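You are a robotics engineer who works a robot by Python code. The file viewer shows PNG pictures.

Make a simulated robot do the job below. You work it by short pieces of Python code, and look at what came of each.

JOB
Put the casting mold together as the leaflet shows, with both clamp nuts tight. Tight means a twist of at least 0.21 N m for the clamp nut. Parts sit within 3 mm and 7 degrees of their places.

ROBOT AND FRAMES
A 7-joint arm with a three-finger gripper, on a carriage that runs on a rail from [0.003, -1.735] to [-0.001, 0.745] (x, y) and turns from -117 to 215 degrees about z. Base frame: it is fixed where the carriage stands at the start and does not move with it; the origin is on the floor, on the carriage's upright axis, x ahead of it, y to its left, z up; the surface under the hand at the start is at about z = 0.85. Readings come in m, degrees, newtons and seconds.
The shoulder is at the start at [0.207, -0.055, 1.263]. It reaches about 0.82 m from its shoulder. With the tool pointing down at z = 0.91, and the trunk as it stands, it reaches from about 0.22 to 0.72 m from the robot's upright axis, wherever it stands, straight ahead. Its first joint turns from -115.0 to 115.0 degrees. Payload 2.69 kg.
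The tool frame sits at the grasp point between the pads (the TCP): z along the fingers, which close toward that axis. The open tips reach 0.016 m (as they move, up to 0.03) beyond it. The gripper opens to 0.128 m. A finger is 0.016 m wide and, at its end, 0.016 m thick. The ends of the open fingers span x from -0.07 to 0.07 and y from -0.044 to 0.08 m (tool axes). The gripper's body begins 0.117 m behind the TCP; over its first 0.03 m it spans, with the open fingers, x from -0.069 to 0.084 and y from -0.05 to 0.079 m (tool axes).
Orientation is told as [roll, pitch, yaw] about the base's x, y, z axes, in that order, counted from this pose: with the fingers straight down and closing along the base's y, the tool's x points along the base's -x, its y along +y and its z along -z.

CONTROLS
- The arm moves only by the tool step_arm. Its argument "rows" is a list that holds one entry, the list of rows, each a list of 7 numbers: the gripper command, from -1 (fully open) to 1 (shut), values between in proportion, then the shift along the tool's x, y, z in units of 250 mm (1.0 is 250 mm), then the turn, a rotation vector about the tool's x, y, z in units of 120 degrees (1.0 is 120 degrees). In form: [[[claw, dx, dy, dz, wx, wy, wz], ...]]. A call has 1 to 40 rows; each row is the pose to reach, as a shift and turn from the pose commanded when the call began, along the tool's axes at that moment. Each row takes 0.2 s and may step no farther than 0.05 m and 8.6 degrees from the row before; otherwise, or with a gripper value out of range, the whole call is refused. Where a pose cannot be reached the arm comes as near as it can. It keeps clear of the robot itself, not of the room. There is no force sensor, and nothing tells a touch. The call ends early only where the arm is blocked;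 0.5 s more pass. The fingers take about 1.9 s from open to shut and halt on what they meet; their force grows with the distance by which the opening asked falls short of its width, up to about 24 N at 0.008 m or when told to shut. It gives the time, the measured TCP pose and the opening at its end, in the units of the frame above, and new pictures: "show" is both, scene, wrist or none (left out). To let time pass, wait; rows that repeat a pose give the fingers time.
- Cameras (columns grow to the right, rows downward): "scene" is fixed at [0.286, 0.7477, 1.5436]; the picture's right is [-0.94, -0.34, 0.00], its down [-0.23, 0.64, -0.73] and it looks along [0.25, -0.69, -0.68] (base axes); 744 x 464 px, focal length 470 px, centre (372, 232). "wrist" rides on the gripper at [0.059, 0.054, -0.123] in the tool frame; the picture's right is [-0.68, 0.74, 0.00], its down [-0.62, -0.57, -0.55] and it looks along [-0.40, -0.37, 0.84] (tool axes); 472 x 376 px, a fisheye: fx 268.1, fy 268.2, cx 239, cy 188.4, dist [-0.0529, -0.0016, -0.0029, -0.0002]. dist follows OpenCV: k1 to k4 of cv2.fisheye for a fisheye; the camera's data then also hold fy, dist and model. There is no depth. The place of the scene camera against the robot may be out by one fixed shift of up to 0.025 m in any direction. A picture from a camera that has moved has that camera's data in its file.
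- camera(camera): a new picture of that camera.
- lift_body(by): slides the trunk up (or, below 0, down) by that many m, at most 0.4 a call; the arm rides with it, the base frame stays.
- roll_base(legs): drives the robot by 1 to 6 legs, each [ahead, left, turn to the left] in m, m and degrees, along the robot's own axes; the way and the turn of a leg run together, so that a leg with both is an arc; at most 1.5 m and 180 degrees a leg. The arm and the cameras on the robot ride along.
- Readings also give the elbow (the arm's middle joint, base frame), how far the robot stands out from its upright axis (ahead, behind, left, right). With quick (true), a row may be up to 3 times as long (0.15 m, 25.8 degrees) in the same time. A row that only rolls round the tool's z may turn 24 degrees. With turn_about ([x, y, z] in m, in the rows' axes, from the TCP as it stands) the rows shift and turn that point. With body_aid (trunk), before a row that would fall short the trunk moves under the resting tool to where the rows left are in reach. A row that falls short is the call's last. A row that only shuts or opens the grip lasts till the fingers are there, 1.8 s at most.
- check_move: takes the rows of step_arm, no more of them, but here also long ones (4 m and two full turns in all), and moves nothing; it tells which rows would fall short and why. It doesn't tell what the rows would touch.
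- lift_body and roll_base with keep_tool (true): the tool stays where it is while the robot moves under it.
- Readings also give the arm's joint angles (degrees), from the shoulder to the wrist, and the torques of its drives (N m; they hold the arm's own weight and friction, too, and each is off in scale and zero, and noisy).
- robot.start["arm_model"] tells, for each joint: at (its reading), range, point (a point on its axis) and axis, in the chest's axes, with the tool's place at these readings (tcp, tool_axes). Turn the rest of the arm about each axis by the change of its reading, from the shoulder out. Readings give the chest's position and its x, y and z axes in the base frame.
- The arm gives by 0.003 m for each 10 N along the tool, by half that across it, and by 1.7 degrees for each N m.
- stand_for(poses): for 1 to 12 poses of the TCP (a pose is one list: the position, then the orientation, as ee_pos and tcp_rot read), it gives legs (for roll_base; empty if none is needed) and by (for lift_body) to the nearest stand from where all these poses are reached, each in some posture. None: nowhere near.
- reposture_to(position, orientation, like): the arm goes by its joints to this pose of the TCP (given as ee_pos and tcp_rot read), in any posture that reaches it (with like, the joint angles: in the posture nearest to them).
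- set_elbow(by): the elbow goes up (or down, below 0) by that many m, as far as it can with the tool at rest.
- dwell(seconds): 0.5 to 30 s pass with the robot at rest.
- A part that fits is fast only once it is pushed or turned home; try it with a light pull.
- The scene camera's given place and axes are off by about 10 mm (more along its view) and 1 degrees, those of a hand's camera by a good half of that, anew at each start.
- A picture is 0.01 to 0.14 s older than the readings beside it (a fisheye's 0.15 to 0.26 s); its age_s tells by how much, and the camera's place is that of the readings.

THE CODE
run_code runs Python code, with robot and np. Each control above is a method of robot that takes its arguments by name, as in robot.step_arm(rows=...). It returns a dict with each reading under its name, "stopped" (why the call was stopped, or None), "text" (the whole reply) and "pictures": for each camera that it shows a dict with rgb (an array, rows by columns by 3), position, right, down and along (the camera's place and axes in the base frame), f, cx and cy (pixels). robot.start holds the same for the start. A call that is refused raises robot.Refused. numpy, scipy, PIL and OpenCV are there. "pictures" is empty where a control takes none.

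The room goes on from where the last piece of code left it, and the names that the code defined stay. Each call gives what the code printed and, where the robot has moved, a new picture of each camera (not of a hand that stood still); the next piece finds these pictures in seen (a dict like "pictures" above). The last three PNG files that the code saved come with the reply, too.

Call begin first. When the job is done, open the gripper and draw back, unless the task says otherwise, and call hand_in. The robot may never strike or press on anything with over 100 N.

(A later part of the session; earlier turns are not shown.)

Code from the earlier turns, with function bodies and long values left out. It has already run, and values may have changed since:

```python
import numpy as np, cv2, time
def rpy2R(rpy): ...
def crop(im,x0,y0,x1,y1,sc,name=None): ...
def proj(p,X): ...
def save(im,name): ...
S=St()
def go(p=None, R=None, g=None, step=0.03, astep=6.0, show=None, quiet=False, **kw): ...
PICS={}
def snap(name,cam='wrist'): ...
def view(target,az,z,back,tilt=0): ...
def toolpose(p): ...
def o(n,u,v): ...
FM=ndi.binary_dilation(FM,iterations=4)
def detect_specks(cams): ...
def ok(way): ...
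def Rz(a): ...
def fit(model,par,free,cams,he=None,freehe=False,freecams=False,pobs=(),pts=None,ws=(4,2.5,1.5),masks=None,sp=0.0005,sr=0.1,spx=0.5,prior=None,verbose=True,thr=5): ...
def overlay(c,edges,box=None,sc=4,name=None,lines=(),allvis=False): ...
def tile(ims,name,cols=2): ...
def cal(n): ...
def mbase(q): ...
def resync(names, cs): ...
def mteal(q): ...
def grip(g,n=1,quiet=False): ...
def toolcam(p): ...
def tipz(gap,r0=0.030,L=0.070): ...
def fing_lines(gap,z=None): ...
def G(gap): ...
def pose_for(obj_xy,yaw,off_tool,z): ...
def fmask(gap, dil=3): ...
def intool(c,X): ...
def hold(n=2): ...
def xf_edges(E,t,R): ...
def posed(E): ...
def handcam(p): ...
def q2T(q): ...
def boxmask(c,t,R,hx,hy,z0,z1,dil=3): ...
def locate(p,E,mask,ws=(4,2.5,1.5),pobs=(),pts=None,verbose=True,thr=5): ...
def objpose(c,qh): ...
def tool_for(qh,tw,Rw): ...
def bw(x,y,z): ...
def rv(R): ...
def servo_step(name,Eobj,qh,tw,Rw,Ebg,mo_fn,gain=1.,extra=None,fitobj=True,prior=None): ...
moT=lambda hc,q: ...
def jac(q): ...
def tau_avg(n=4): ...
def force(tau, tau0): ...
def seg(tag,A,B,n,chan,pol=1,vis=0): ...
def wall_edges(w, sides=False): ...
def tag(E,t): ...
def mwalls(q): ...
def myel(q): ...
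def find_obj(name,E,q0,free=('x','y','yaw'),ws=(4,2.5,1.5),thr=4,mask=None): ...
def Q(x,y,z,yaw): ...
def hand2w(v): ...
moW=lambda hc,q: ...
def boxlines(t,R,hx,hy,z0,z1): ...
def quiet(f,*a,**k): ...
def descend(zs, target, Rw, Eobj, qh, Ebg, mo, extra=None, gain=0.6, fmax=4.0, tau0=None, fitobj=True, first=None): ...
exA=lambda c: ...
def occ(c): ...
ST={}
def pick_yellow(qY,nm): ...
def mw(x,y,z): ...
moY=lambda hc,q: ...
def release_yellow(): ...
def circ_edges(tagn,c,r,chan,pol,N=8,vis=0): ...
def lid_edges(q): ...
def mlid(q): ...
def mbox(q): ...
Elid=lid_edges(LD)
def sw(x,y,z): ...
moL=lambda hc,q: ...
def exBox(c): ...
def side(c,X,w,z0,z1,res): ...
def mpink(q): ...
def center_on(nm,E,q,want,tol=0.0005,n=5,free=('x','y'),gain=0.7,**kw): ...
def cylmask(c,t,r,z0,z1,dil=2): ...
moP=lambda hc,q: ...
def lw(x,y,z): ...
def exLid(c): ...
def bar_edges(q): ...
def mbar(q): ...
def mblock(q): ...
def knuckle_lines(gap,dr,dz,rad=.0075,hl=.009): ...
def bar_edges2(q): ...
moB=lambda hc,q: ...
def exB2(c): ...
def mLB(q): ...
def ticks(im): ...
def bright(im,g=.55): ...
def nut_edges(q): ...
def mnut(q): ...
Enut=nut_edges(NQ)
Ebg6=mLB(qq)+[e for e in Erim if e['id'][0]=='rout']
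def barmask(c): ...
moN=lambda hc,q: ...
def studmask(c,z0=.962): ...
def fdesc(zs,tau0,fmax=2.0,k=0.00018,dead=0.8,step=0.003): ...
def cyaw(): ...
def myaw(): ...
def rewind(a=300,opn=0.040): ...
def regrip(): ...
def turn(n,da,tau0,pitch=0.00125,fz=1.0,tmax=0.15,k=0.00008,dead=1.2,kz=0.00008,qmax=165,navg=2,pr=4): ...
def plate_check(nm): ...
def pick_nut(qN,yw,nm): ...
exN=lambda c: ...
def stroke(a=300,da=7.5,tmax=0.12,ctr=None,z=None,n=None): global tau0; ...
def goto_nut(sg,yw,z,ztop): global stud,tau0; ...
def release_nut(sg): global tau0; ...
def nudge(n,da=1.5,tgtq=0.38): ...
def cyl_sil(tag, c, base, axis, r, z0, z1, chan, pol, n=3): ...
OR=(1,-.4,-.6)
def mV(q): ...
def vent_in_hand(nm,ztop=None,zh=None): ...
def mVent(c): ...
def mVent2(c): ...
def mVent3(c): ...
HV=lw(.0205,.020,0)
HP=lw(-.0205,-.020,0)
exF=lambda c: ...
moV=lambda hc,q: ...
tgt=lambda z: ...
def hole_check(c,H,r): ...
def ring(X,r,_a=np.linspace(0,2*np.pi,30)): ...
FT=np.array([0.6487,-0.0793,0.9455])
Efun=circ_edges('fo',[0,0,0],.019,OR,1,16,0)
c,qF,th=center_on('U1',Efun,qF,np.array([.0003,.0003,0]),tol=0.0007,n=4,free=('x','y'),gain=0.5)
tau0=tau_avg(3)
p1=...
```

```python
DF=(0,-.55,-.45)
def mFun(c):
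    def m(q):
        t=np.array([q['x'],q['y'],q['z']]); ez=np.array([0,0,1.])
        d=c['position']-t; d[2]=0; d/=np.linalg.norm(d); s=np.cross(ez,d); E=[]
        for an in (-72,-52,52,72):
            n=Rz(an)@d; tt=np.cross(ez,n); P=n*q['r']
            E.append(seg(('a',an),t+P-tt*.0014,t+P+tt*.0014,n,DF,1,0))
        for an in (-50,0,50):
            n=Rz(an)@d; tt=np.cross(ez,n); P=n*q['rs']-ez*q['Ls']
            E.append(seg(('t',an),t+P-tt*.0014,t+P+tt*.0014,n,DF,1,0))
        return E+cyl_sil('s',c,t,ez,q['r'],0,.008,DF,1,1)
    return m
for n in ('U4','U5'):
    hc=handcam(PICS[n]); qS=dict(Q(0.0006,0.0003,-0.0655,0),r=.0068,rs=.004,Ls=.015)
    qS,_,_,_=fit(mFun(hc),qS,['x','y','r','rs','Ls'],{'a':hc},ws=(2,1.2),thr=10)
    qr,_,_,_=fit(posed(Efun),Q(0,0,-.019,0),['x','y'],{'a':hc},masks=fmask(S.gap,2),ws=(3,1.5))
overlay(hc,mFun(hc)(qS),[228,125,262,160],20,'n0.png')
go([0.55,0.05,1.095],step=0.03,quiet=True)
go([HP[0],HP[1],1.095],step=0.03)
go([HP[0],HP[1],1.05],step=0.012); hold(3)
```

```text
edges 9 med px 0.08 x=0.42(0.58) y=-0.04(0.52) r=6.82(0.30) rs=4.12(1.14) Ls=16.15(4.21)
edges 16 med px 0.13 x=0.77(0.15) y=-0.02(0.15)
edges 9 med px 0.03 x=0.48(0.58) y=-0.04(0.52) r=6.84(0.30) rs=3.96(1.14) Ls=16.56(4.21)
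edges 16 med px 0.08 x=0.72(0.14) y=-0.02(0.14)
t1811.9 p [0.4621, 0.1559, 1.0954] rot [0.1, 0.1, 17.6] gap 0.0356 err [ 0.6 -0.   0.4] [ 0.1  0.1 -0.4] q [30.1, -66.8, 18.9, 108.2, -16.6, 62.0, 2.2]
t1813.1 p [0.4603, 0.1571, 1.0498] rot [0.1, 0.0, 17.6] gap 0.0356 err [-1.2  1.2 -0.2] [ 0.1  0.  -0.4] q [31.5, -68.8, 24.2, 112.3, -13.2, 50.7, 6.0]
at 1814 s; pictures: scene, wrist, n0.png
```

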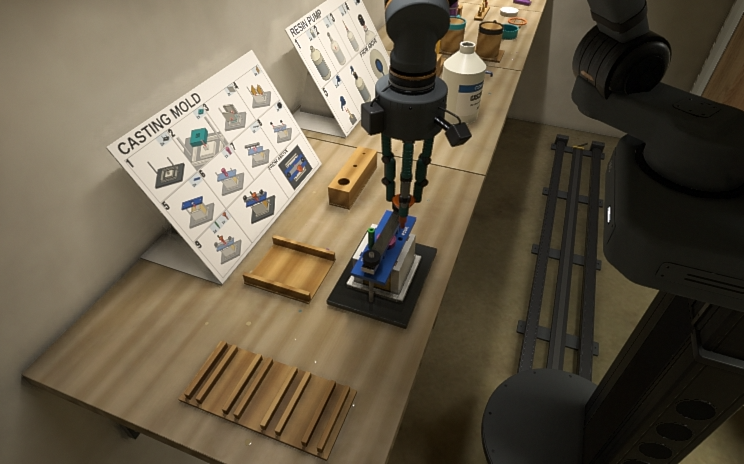

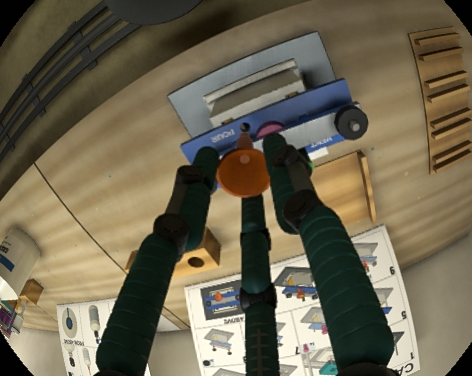

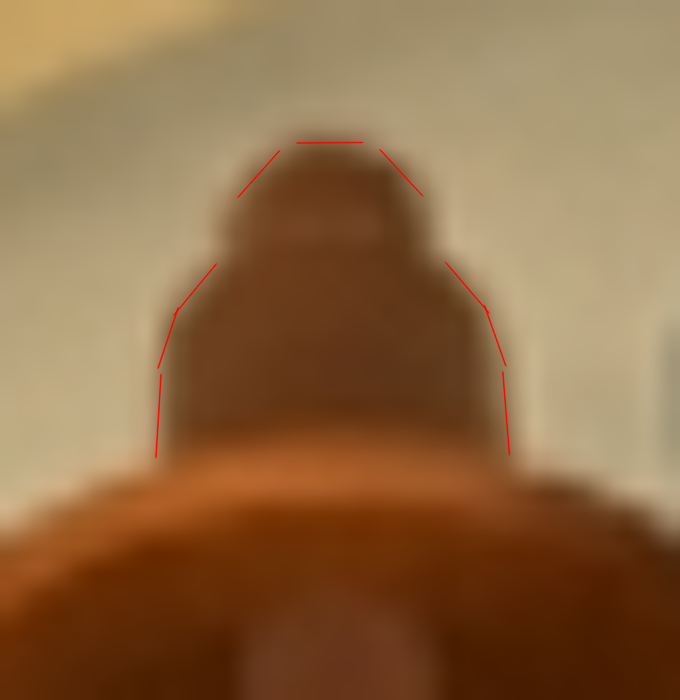

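```python
exG=lambda c: exF(c)|cylmask(c,np.array([HV[0],HV[1],0.]),.0065,.941,.984)
qh=Q(0.0005,0.0000,-0.0815,0); Rw=Rz(18)
moF=lambda hc,q: cylmask(hc,q2T(q)[0],.005,0,.017)|cylmask(hc,q2T(q)[0],.0075,.016,.045)|cylmask(hc,q2T(q)[0],.0195,.056,.063)
tgt=lambda z: np.array([HP[0],HP[1],z])
out=descend([0.9665],tgt,Rw,Enut,qh,Ebg6,moF,extra=exG,gain=0.6,fmax=2.2,fitobj=False); hole_check(out[0],HP,.0044)
for z in (0.962,0.956,0.951,0.9475,0.9452):
    out=descend([z],tgt,Rw,Enut,qh,Ebg6,moF,extra=exG,gain=0.6,fmax=2.2,fitobj=False,first=descend.e,tau0=descend.tau0)
    if z>0.96: hole_check(out[0],HP,.0044)
c=out[0]; tile([bright(crop(c['rgb'],225,115,265,160,16)),overlay(c,Ebg6,[160,20,380,200],4)],'n0.png')
```

```text
z0.9665 err [-0.9  0.1 -0.9] rot [-0.  -0.1 -0.3] F [0. 0. 0.] lag 0.0 inhand [0.5, 0.0, -81.5] 0
   hole by picture minus model [ 1.82 -0.16] r 5.29
z0.9620 err [ 0.8 -0.3 -1.8] rot [-0.  -0.  -0.3] F [ 0.1 -0.  -0.2] lag -1.5 inhand [0.5, 0.0, -81.5] 0
   hole by picture minus model [1.75 0.03] r 5.27
z0.9560 err [ 0.4 -0.3 -1.4] rot [-0.1  0.  -0.2] F [ 0.1  0.  -0.3] lag -0.7 inhand [0.5, 0.0, -81.5] 0
z0.9510 err [ 0.5 -0.  -1.9] rot [-0.1 -0.  -0.2] F [0.3 0.2 0. ] lag -1.6 inhand [0.5, 0.0, -81.5] 0
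z0.9475 err [ 0.1  0.8 -1.4] rot [-0.  -0.1 -0.2] F [ 0.3  0.3 -0.5] lag 0.0 inhand [0.5, 0.0, -81.5] 0
z0.9452 err [ 0.5  0.  -1.3] rot [-0.  -0.1 -0.2] F [ 0.5  0.2 -0.3] lag -0.8 inhand [0.5, 0.0, -81.5] 0
at 1822 s; pictures: scene, wrist, n0.png
```

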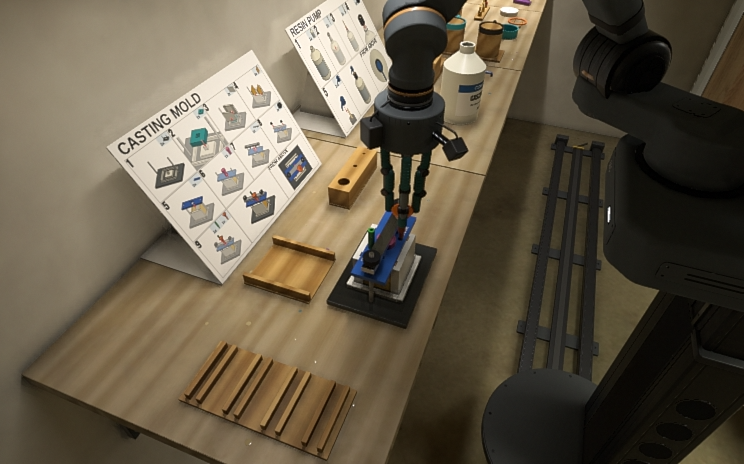

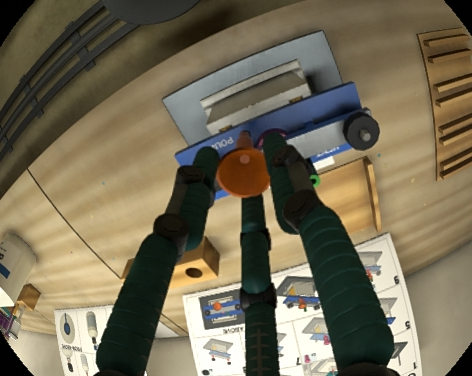

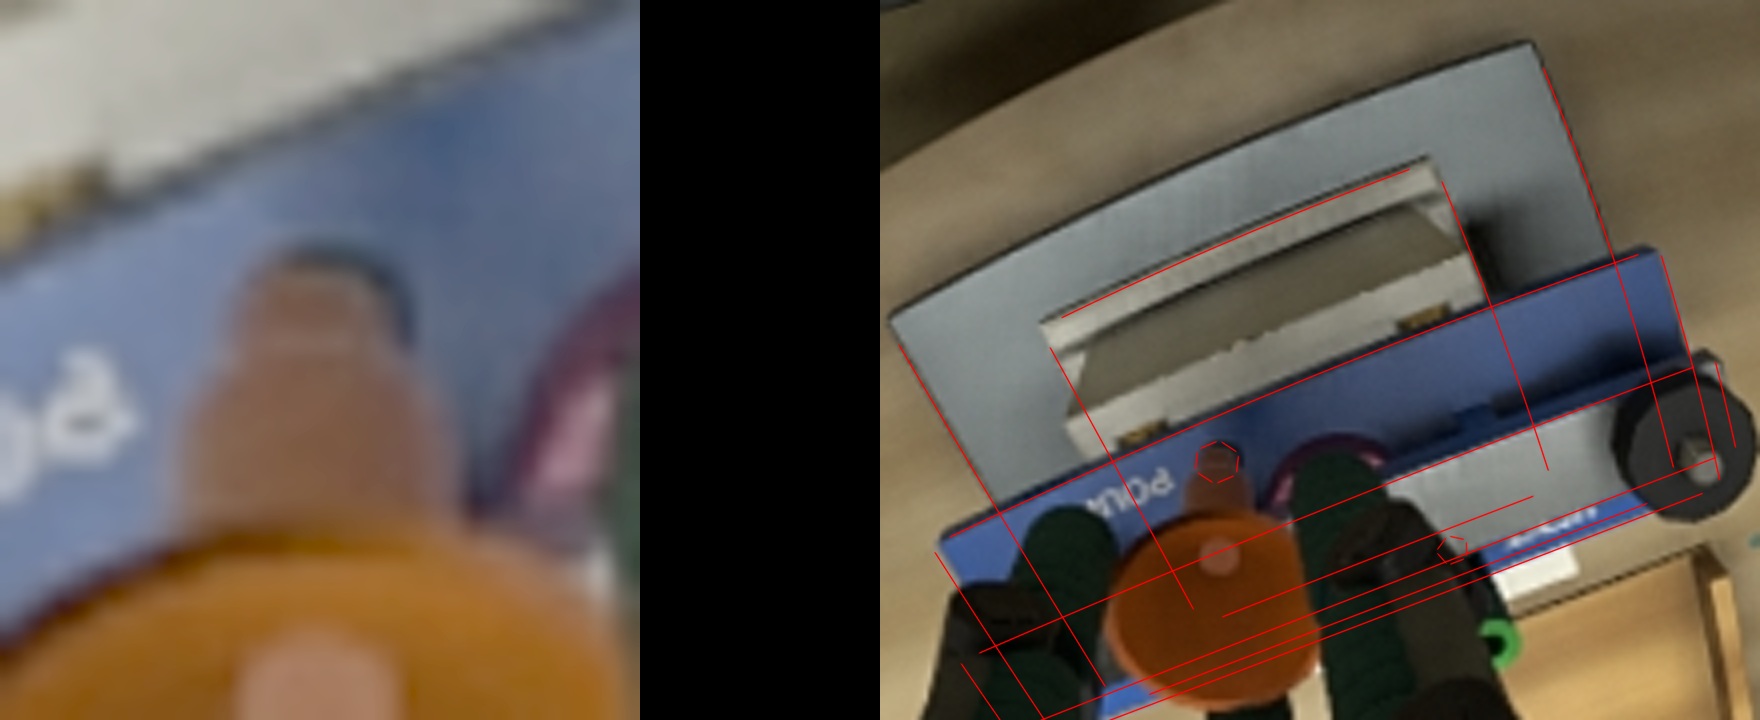

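```python
tgt=lambda z: np.array([HP[0]+.0002,HP[1]+.0004,z])
out=descend([0.9442,0.9432,0.9422,0.9412,0.9402,0.939],tgt,Rw,Enut,qh,Ebg6,moF,extra=exG,gain=0.5,fmax=1.8,fitobj=False,first=descend.e-[.0002,.0004,0],tau0=descend.tau0)
c=out[0]; print(out[2]); save(bright(crop(c['rgb'],225,115,265,160,16)),'n0.png')
```

```text
z0.9442 err [ 0.5 -0.3 -2.1] rot [-0.  -0.1 -0.2] F [ 0.5  0.4 -0.5] lag -1.5 inhand [0.5, 0.0, -81.5] 0
z0.9432 err [-0.6 -0.8 -1.7] rot [ 0.  -0.1 -0.2] F [ 0.3  0.1 -0.6] lag -0.4 inhand [0.5, 0.0, -81.5] 0
z0.9422 err [-0.5 -0.3 -2.7] rot [-0.  -0.1 -0.2] F [ 0.4  0.2 -0.1] lag -2.1 inhand [0.5, 0.0, -81.5] 0
z0.9412 err [ 0.2  0.5 -2.2] rot [-0.  -0.2 -0.2] F [1.6 0.8 0.5] lag -1.0 inhand [0.5, 0.0, -81.5] 0
z0.9402 err [ 0.2  0.5 -1.2] rot [-0.  -0.2 -0.2] F [1.3 0.2 1.3] lag -0.1 inhand [0.5, 0.0, -81.5] 0
z0.9390 err [ 1.3 -0.6 -2.3] rot [ 0.  -0.4 -0.1] F [3.4 0.4 0.5] lag -1.8 inhand [0.5, 0.0, -81.5] 0
[0.46295631 0.15573282 0.93673757]
at 1829 s; pictures: scene, wrist, n0.png
```

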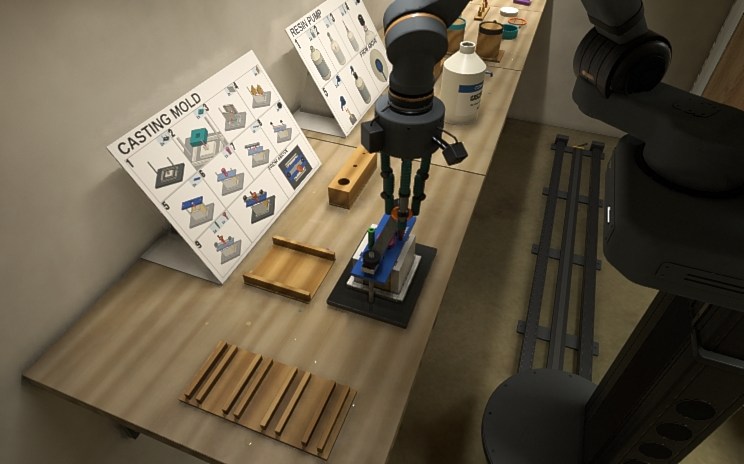

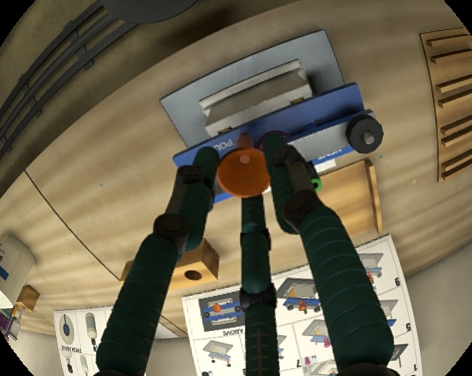

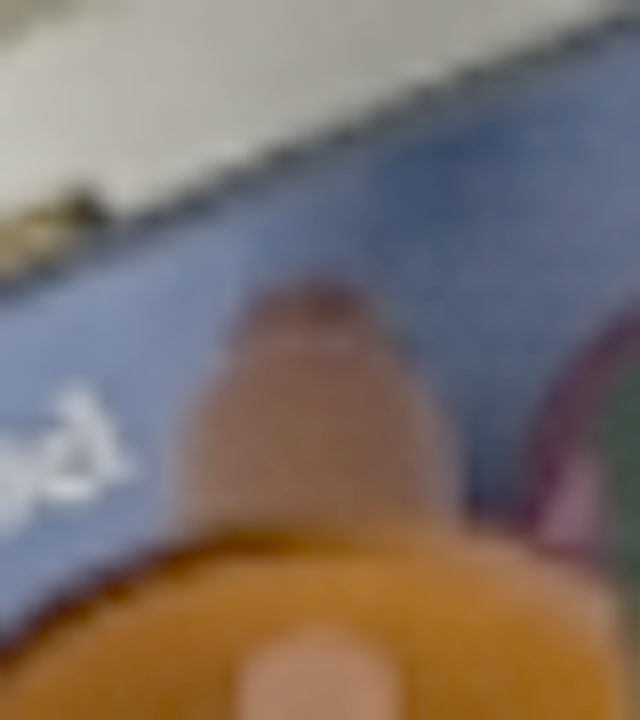

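```python
tauF=descend.tau0.copy()
p1=S.cp.copy(); p1[0]+=.0005; go(p1,quiet=True)
fdesc(np.arange(S.cp[2]-.001,1.0035,-0.001),tauF,fmax=3.0,dead=1.0)
def loc(nm):
    p=snap(nm); c=cal(nm); c2=locate(p,Ebg6,fmask(S.gap)|studmask(c)|exG(c)|moF(handcam(p),qh)); print(c2['T'],objpose(c2,qh)[0]); return c2
c2=loc('U6'); tile([crop(PICS[n]['rgb'],210,115,280,205,8) for n in ('U5','U6')],'n0.png',2)
```

```text
cz 1.0195 p [0.4628 0.155  1.0187] lag [ 1.1 -1.1 -0.8] F [0.8 0.3 0.2] t7 -0.11 gap 0.0355
cz 1.0185 p [0.4626 0.1554 1.0171] lag [ 0.9 -0.7 -1.4] F [ 0.5  0.2 -0.2] t7 -0.09 gap 0.0355
cz 1.0175 p [0.4617 0.1557 1.0159] lag [-0.  -0.4 -1.6] F [ 1.2 -0.1  0. ] t7 -0.11 gap 0.0355
cz 1.0165 p [0.4634 0.1565 1.0154] lag [ 1.4  0.4 -1.1] F [ 0.6  0.2 -0.1] t7 -0.12 gap 0.0355
cz 1.0155 p [0.4616 0.1576 1.0148] lag [-0.4  1.5 -0.7] F [ 0.4  0.4 -0.3] t7 -0.10 gap 0.0355
cz 1.0145 p [0.4623 0.1562 1.0135] lag [ 0.3  0.1 -1. ] F [0.7 0.6 0. ] t7 -0.11 gap 0.0355
cz 1.0135 p [0.4634 0.1552 1.0123] lag [ 1.4 -0.9 -1.2] F [ 0.5  0.5 -0.9] t7 -0.07 gap 0.0355
cz 1.0125 p [0.4625 0.1557 1.01  ] lag [ 0.5 -0.4 -2.5] F [ 0.8  0.5 -0. ] t7 -0.12 gap 0.0355
cz 1.0115 p [0.4633 0.1559 1.0112] lag [ 1.3 -0.2 -0.3] F [ 0.8  0.5 -0.7] t7 -0.13 gap 0.0355
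cz 1.0105 p [0.4633 0.156  1.0112] lag [ 1.3 -0.1  0.7] F [ 0.6  0.5 -0.1] t7 -0.09 gap 0.0355
cz 1.0095 p [0.4626 0.1555 1.0083] lag [ 0.6 -0.6 -1.2] F [ 0.8  0.3 -0.4] t7 -0.12 gap 0.0355
cz 1.0085 p [0.4623 0.1551 1.0076] lag [ 0.3 -1.  -0.9] F [ 0.8  0.5 -0.6] t7 -0.12 gap 0.0355
cz 1.0075 p [0.4635 0.1555 1.0064] lag [ 1.5 -0.6 -1.1] F [ 0.8  0.7 -0.1] t7 -0.11 gap 0.0355
cz 1.0065 p [0.4635 0.1555 1.0059] lag [ 1.4 -0.8 -0.6] F [0.6 0.4 3. ] t7 -0.09 gap 0.0355
cz 1.0055 p [0.4634 0.1555 1.0059] lag [ 1.3 -0.8  0.4] F [0.7 0.4 4.3] t7 -0.12 gap 0.0355
contact
edges 52 med px 0.21 
pose rms [0.85 0.14 0.57 0.07 0.09 0.12]
[0.46229796 0.15551842 1.00501475] [0.46302196 0.1556688  0.92351657]
at 1846 s; pictures: scene, wrist, n0.png
```

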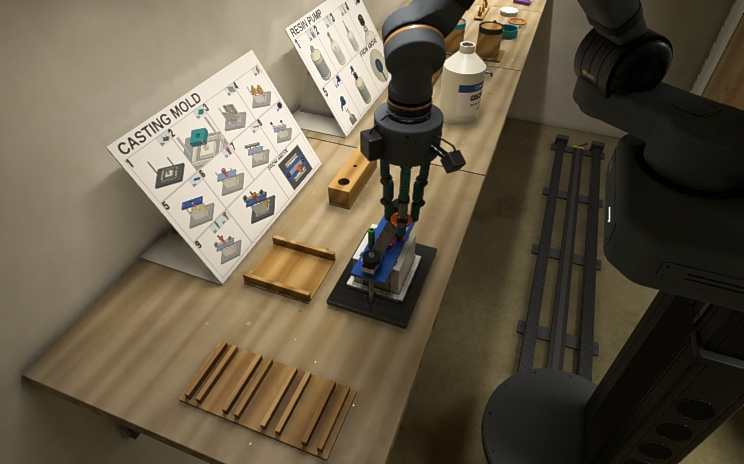

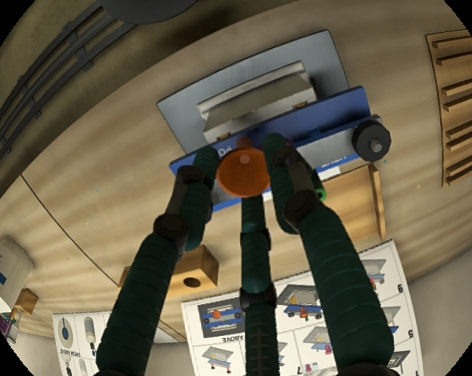

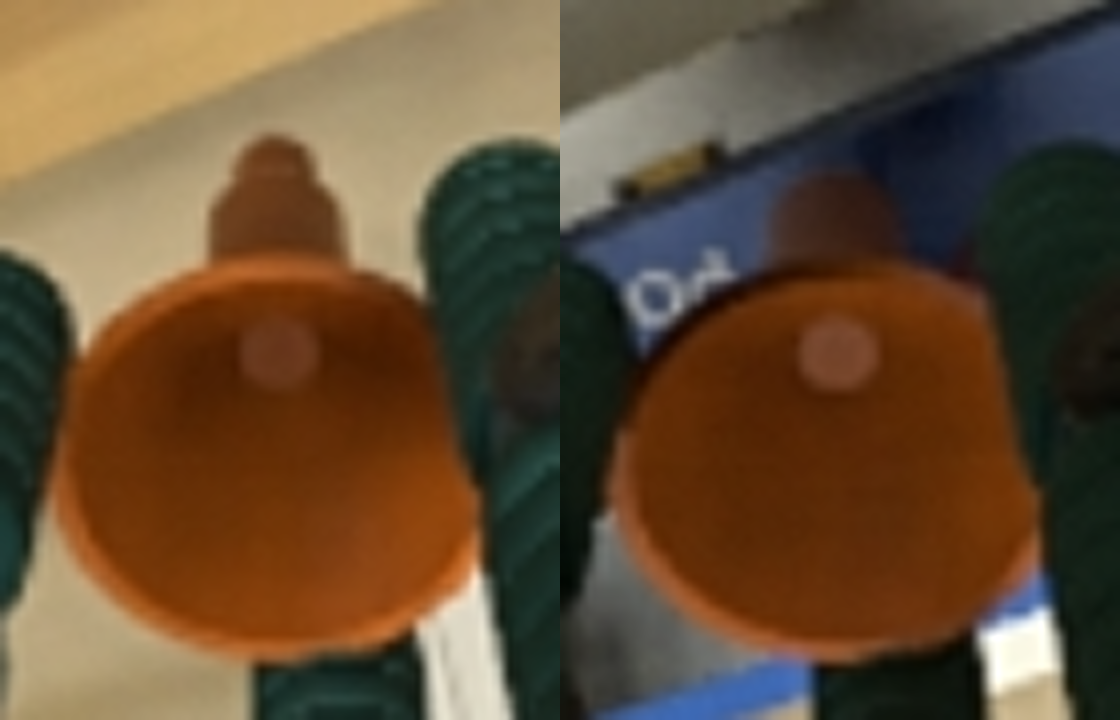

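```python
z0=S.cp[2]
for dz in (-0.0006,-0.0012):
    p1=S.cp.copy(); p1[2]=z0+dz; go(p1,quiet=True); F=force(tau_avg(3),tauF); print(dz,S.p,F[:3].round(1))
    if F[2]>6: break
p1=S.cp.copy(); p1[2]=z0+0.0008; go(p1,quiet=True); print(force(tau_avg(3),tauF)[:3].round(1))
grip(G(0.039)); grip(G(0.050)); snap('U7')
p1=S.cp.copy(); p1[2]=1.045; go(p1,step=0.006); hold(3); snap('U8')
p1[2]=1.08; go(p1,step=0.012); grip(-1); hold(3); snap('U9')
tile([bright(crop(PICS[n]['rgb'],185,80,335,220,4)) for n in ('U7','U8','U9')],'n0.png',3)
```

```text
-0.0006 [0.4634 0.1555 1.0059] [0.7 0.1 7.3]
[1.  0.3 2.4]
g 0.390625 gap 0.0392 p [0.4632 0.1571 1.0054] t 1849.3
g 0.21875 gap 0.0505 p [0.4633 0.1571 1.0055] t 1849.9
t1851.7 p [0.4629, 0.1557, 1.0438] rot [0.0, 0.0, 17.7] gap 0.0505 err [ 0.8 -0.6 -1.2] [-0.  -0.  -0.3] q [31.1, -68.1, 24.8, 112.9, -12.9, 49.2, 6.3]
t1853.5 p [0.4629, 0.1554, 1.0802] rot [0.1, -0.1, 17.7] gap 0.0505 err [ 0.8 -0.9  0.2] [ 0.1 -0.1 -0.3] q [29.6, -66.3, 20.0, 110.6, -15.3, 57.6, 3.5]
g -1 gap 0.1277 p [0.463  0.1556 1.0803] t 1854.8
at 1856 s; pictures: scene, wrist, n0.png
```

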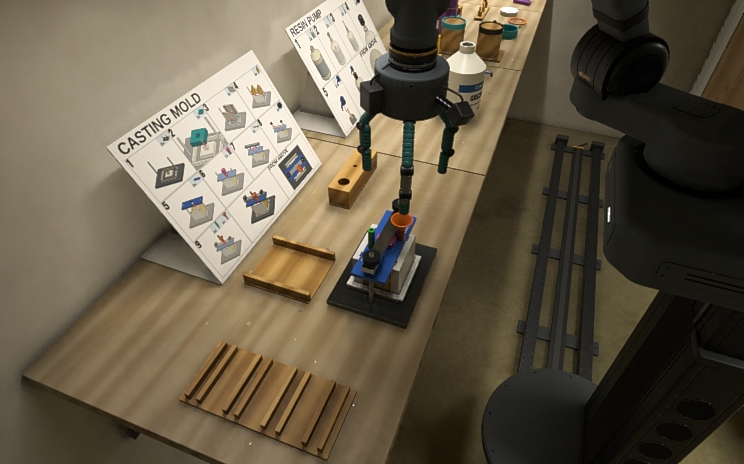

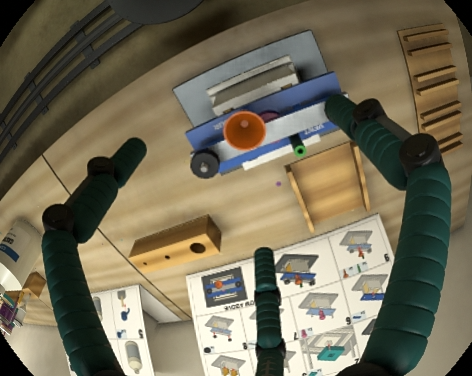

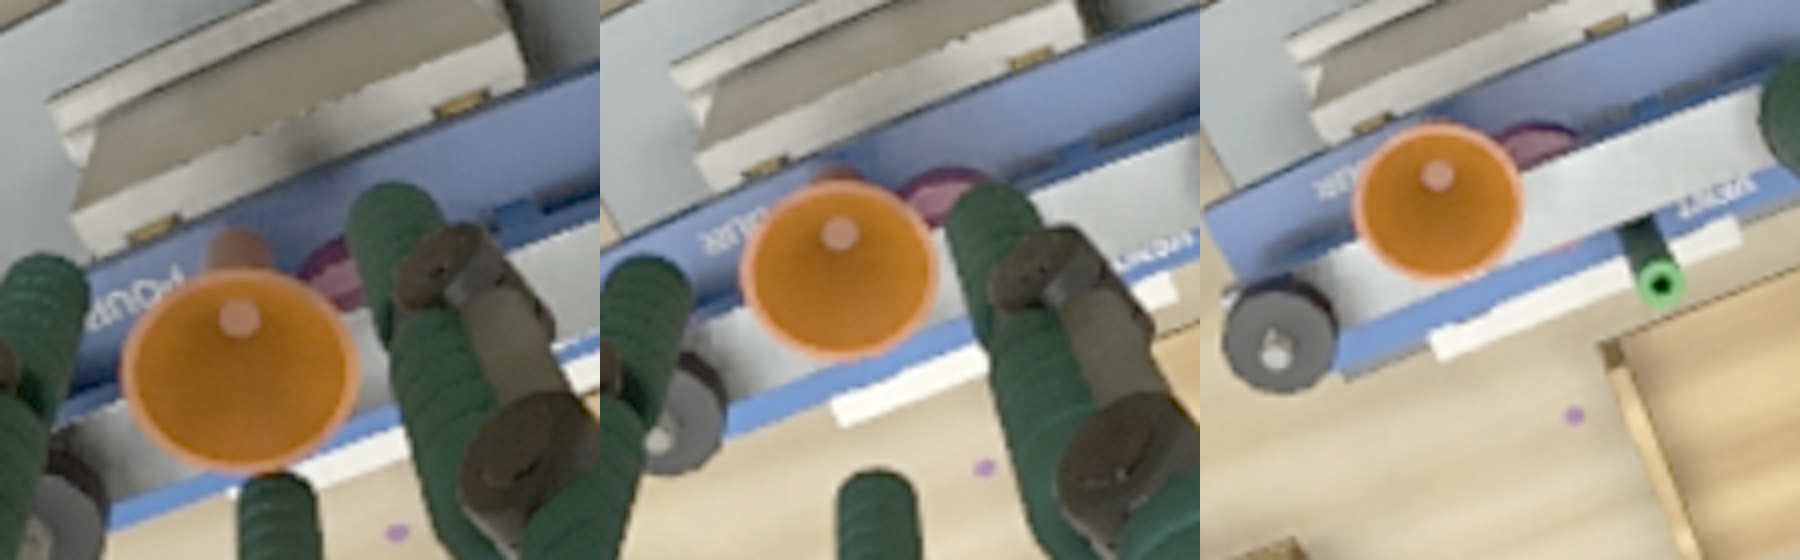

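```python
M0=[0.482,0.176]
vs=[('Z1',view(M0,-50,1.03,0.13,-25)),('Z2',view(M0,50,1.03,0.13,-25))]
for nm,(p_,R_) in vs:
    hi=p_.copy(); hi[2]=1.09
    if ok([(hi,R_),(p_,R_)]):
        go(hi,R_,step=0.025,quiet=True); go(p_,R_,step=0.015); hold(3); snap(nm); go(hi,R_,step=0.02,quiet=True)
ims=[]
for nm,_ in vs:
    if nm in PICS:
        c=cal(nm); u=proj(c,np.array([[0.482,0.176,0.93]]))[0].astype(int)
        ims.append(bright(crop(c['rgb'],max(u[0]-115,0),max(u[1]-90,0),u[0]+115,u[1]+90,4)[::-1,::-1],.75))
tile(ims,'n0.png',2)
```

```text
t1858.5 p [0.399, 0.2747, 1.0281] rot [-17.4, -18.5, -4.7] gap 0.1277 err [ 0.6 -0.9 -1.9] [ 0.1 -0.4 -0.1] q [9.4, -82.8, 35.8, 104.9, -43.5, 66.1, 80.2]
t1865.4 p [0.3987, 0.077, 1.0274] rot [-17.6, -17.9, 95.1] gap 0.1277 err [ 0.3  0.6 -2.6] [-0.2 -0.1 -0.3] q [59.2, -84.7, 6.0, 147.2, 65.8, 12.2, -136.5]
at 1867 s; pictures: scene, wrist, n0.png
```

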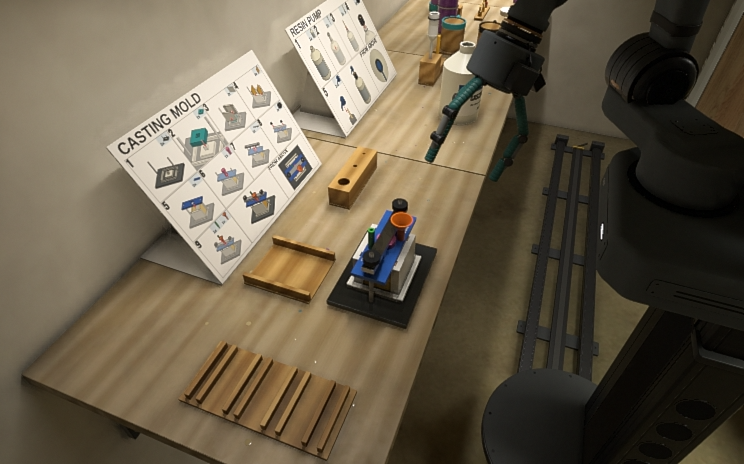

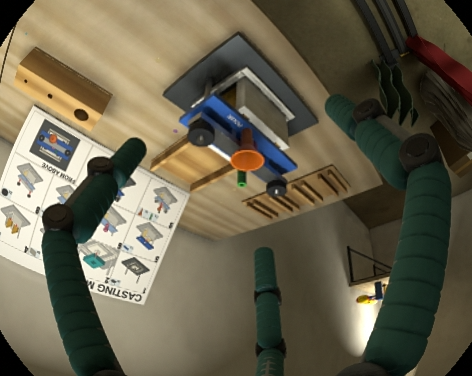

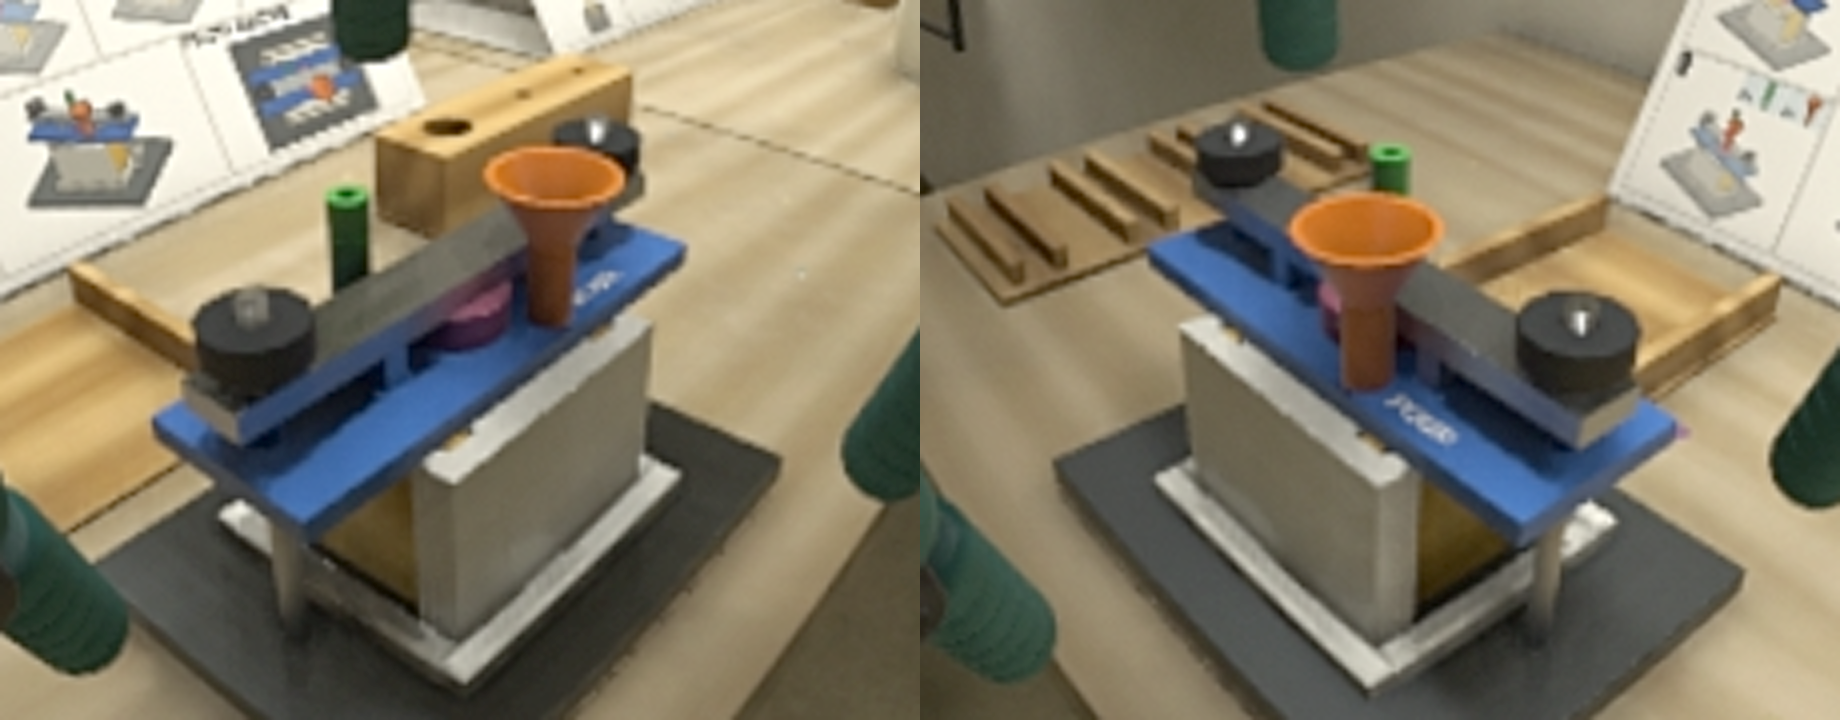

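```python
p_,R_=np.array([0.42,0.03,1.16]),rpy2R([0,0,42.6])
if ok([(p_,R_)]): go(p_,R_,step=0.025); hold(3)
robot.dwell(seconds=3); snap('Z3'); sc=snap('Zs','scene')
cs={}
for n in ('Z1','Z2','U9','Z3'):
    c=cal(n); m=FM|studmask(c)|exG(c)|cylmask(c,[HP[0],HP[1],0],.02,.941,.988)
    cs[n]=quiet(locate,PICS[n],Ebg6,m)
ims=[]
for n,c in cs.items():
    L=[ring([HP[0],HP[1],.9875],.019),ring([HP[0],HP[1],.941],.0068),ring([HV[0],HV[1],.9832],.0058)]+[ring([ST[s][0],ST[s][1],.977],.0148) for s in (1,-1)]
    u=proj(c,np.array([[0.482,0.176,0.955]]))[0].astype(int)
    ims.append(overlay(c,Ebg6[:0] or Elid,[max(u[0]-100,0),max(u[1]-70,0),u[0]+100,u[1]+70],4,lines=L))
tile(ims,'n0.png',2)
tile([robot.start['pictures']['scene']['rgb'],sc['rgb']],'n1.png',2)
print(S.r['text'])
```

```text
t1869.6 p [0.4188, 0.029, 1.1588] rot [0.1, -0.2, 42.2] gap 0.1277 err [-1.2 -1.  -1.2] [ 0.2 -0.1 -0.4] q [50.4, -74.2, 3.3, 104.5, -24.7, 85.6, -43.4]
t: 1870.2
ee_pos: [0.4199, 0.0307, 1.1585]
tcp_rot: [0.0, -0.2, 42.4]
finger_gap: 0.1277
joint angles: [50.4, -74.3, 3.2, 104.6, -24.7, 85.5, -43.4]
joint torques: [-0.01, -1.05, -8.37, -5.94, 0.1, 0.05, -0.11]
elbow: [0.2071, -0.0633, 1.4766]
joints allow a turn about the tool's z of: [220.0, -120.0]
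trunk travel left (down, up): [-0.81, 0.18]
robot x, y, heading: [0.0011, 0.0334, -0.1]
stands out: [0.508, 0.218, 0.919, 1.981]
chest position: [0.0003, 0.0353, 1.1915]
chest axes: [[1.0, -0.0016, -0.0001], [0.0016, 1.0, 0.0], [0.0001, 0.0, 1.0]]
at 1873 s; pictures: scene, wrist, n0.png, n1.png
```

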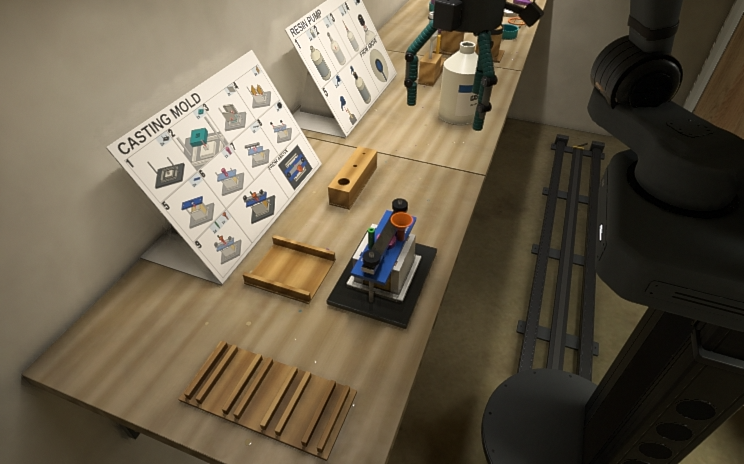

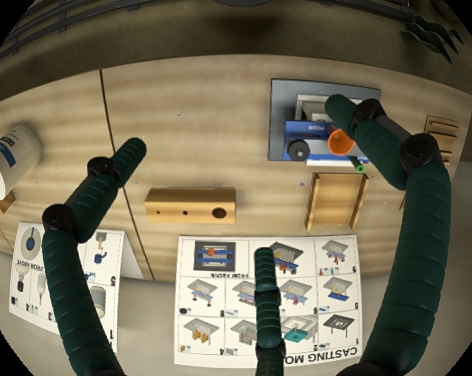

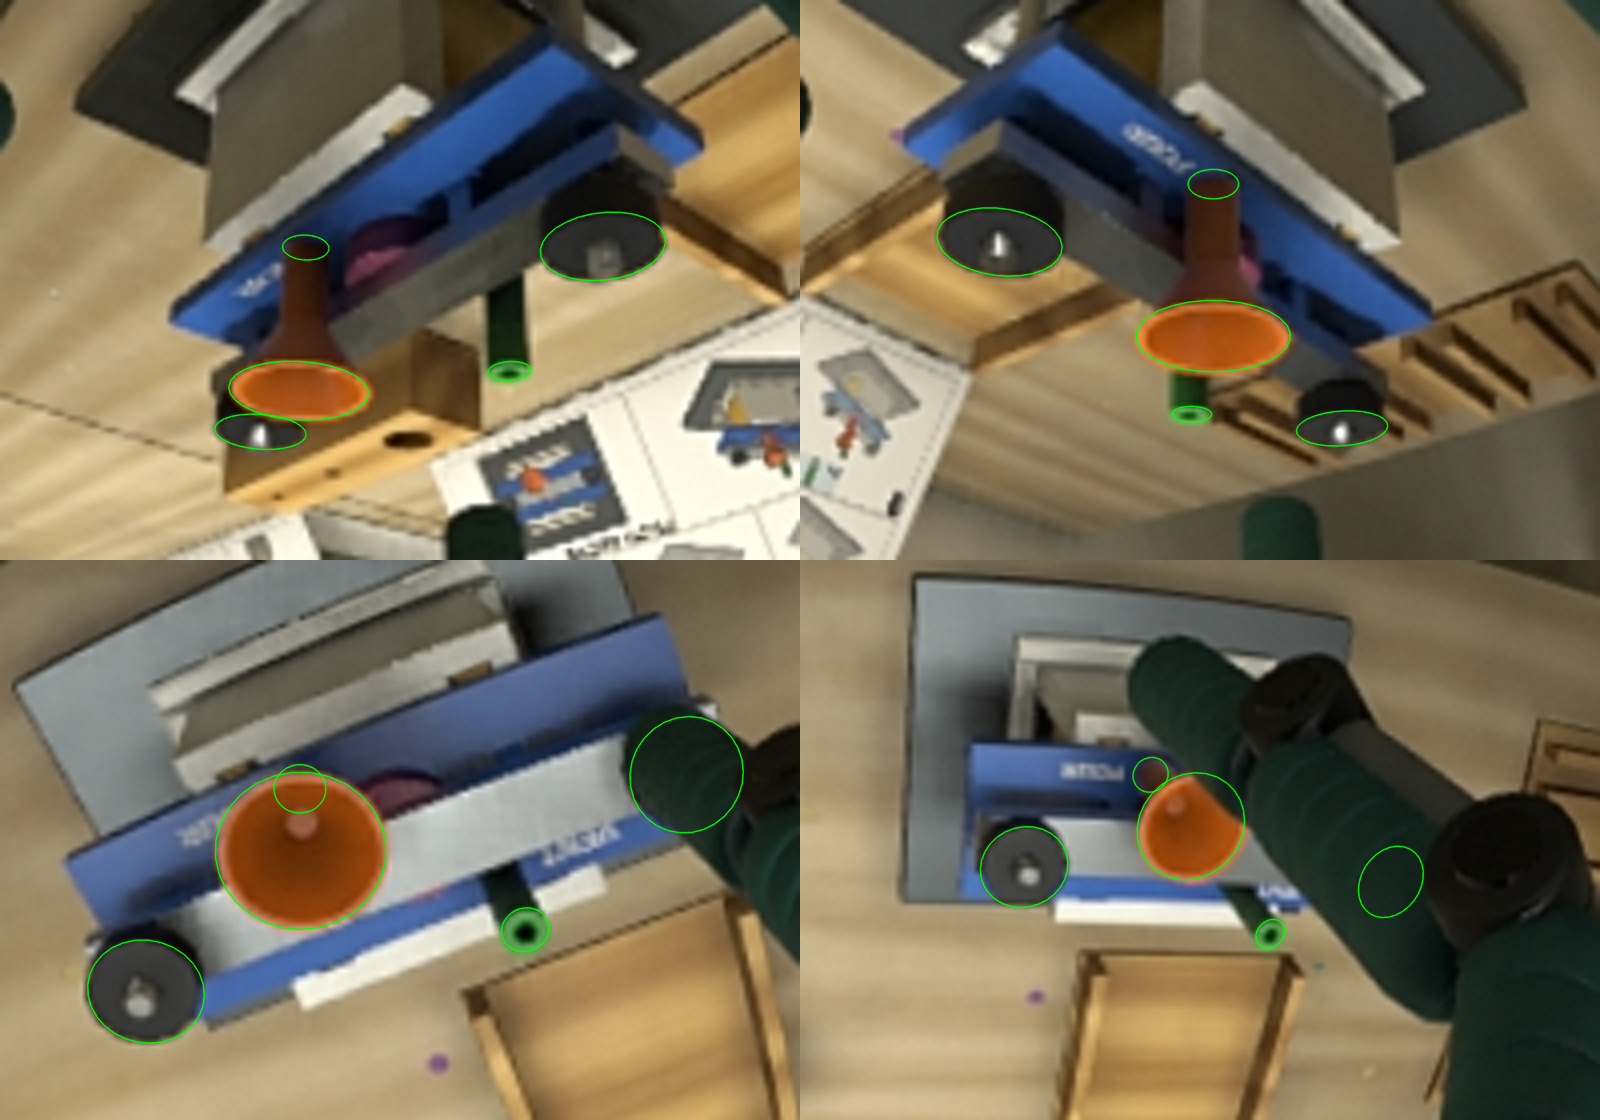

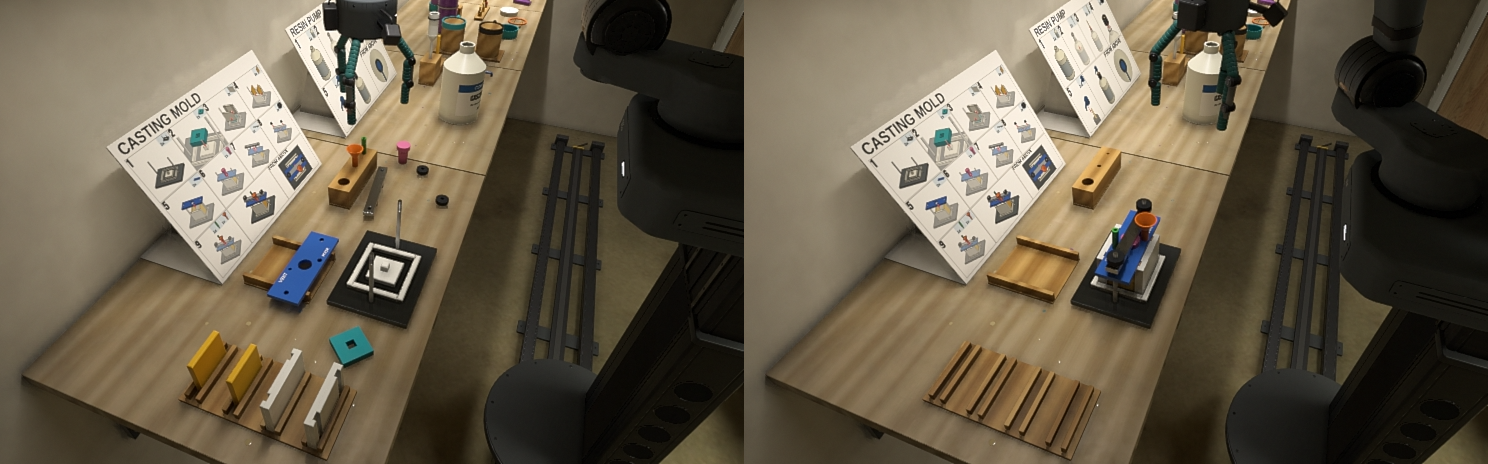

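Request:
hand_in()

```text
Handed in.
```

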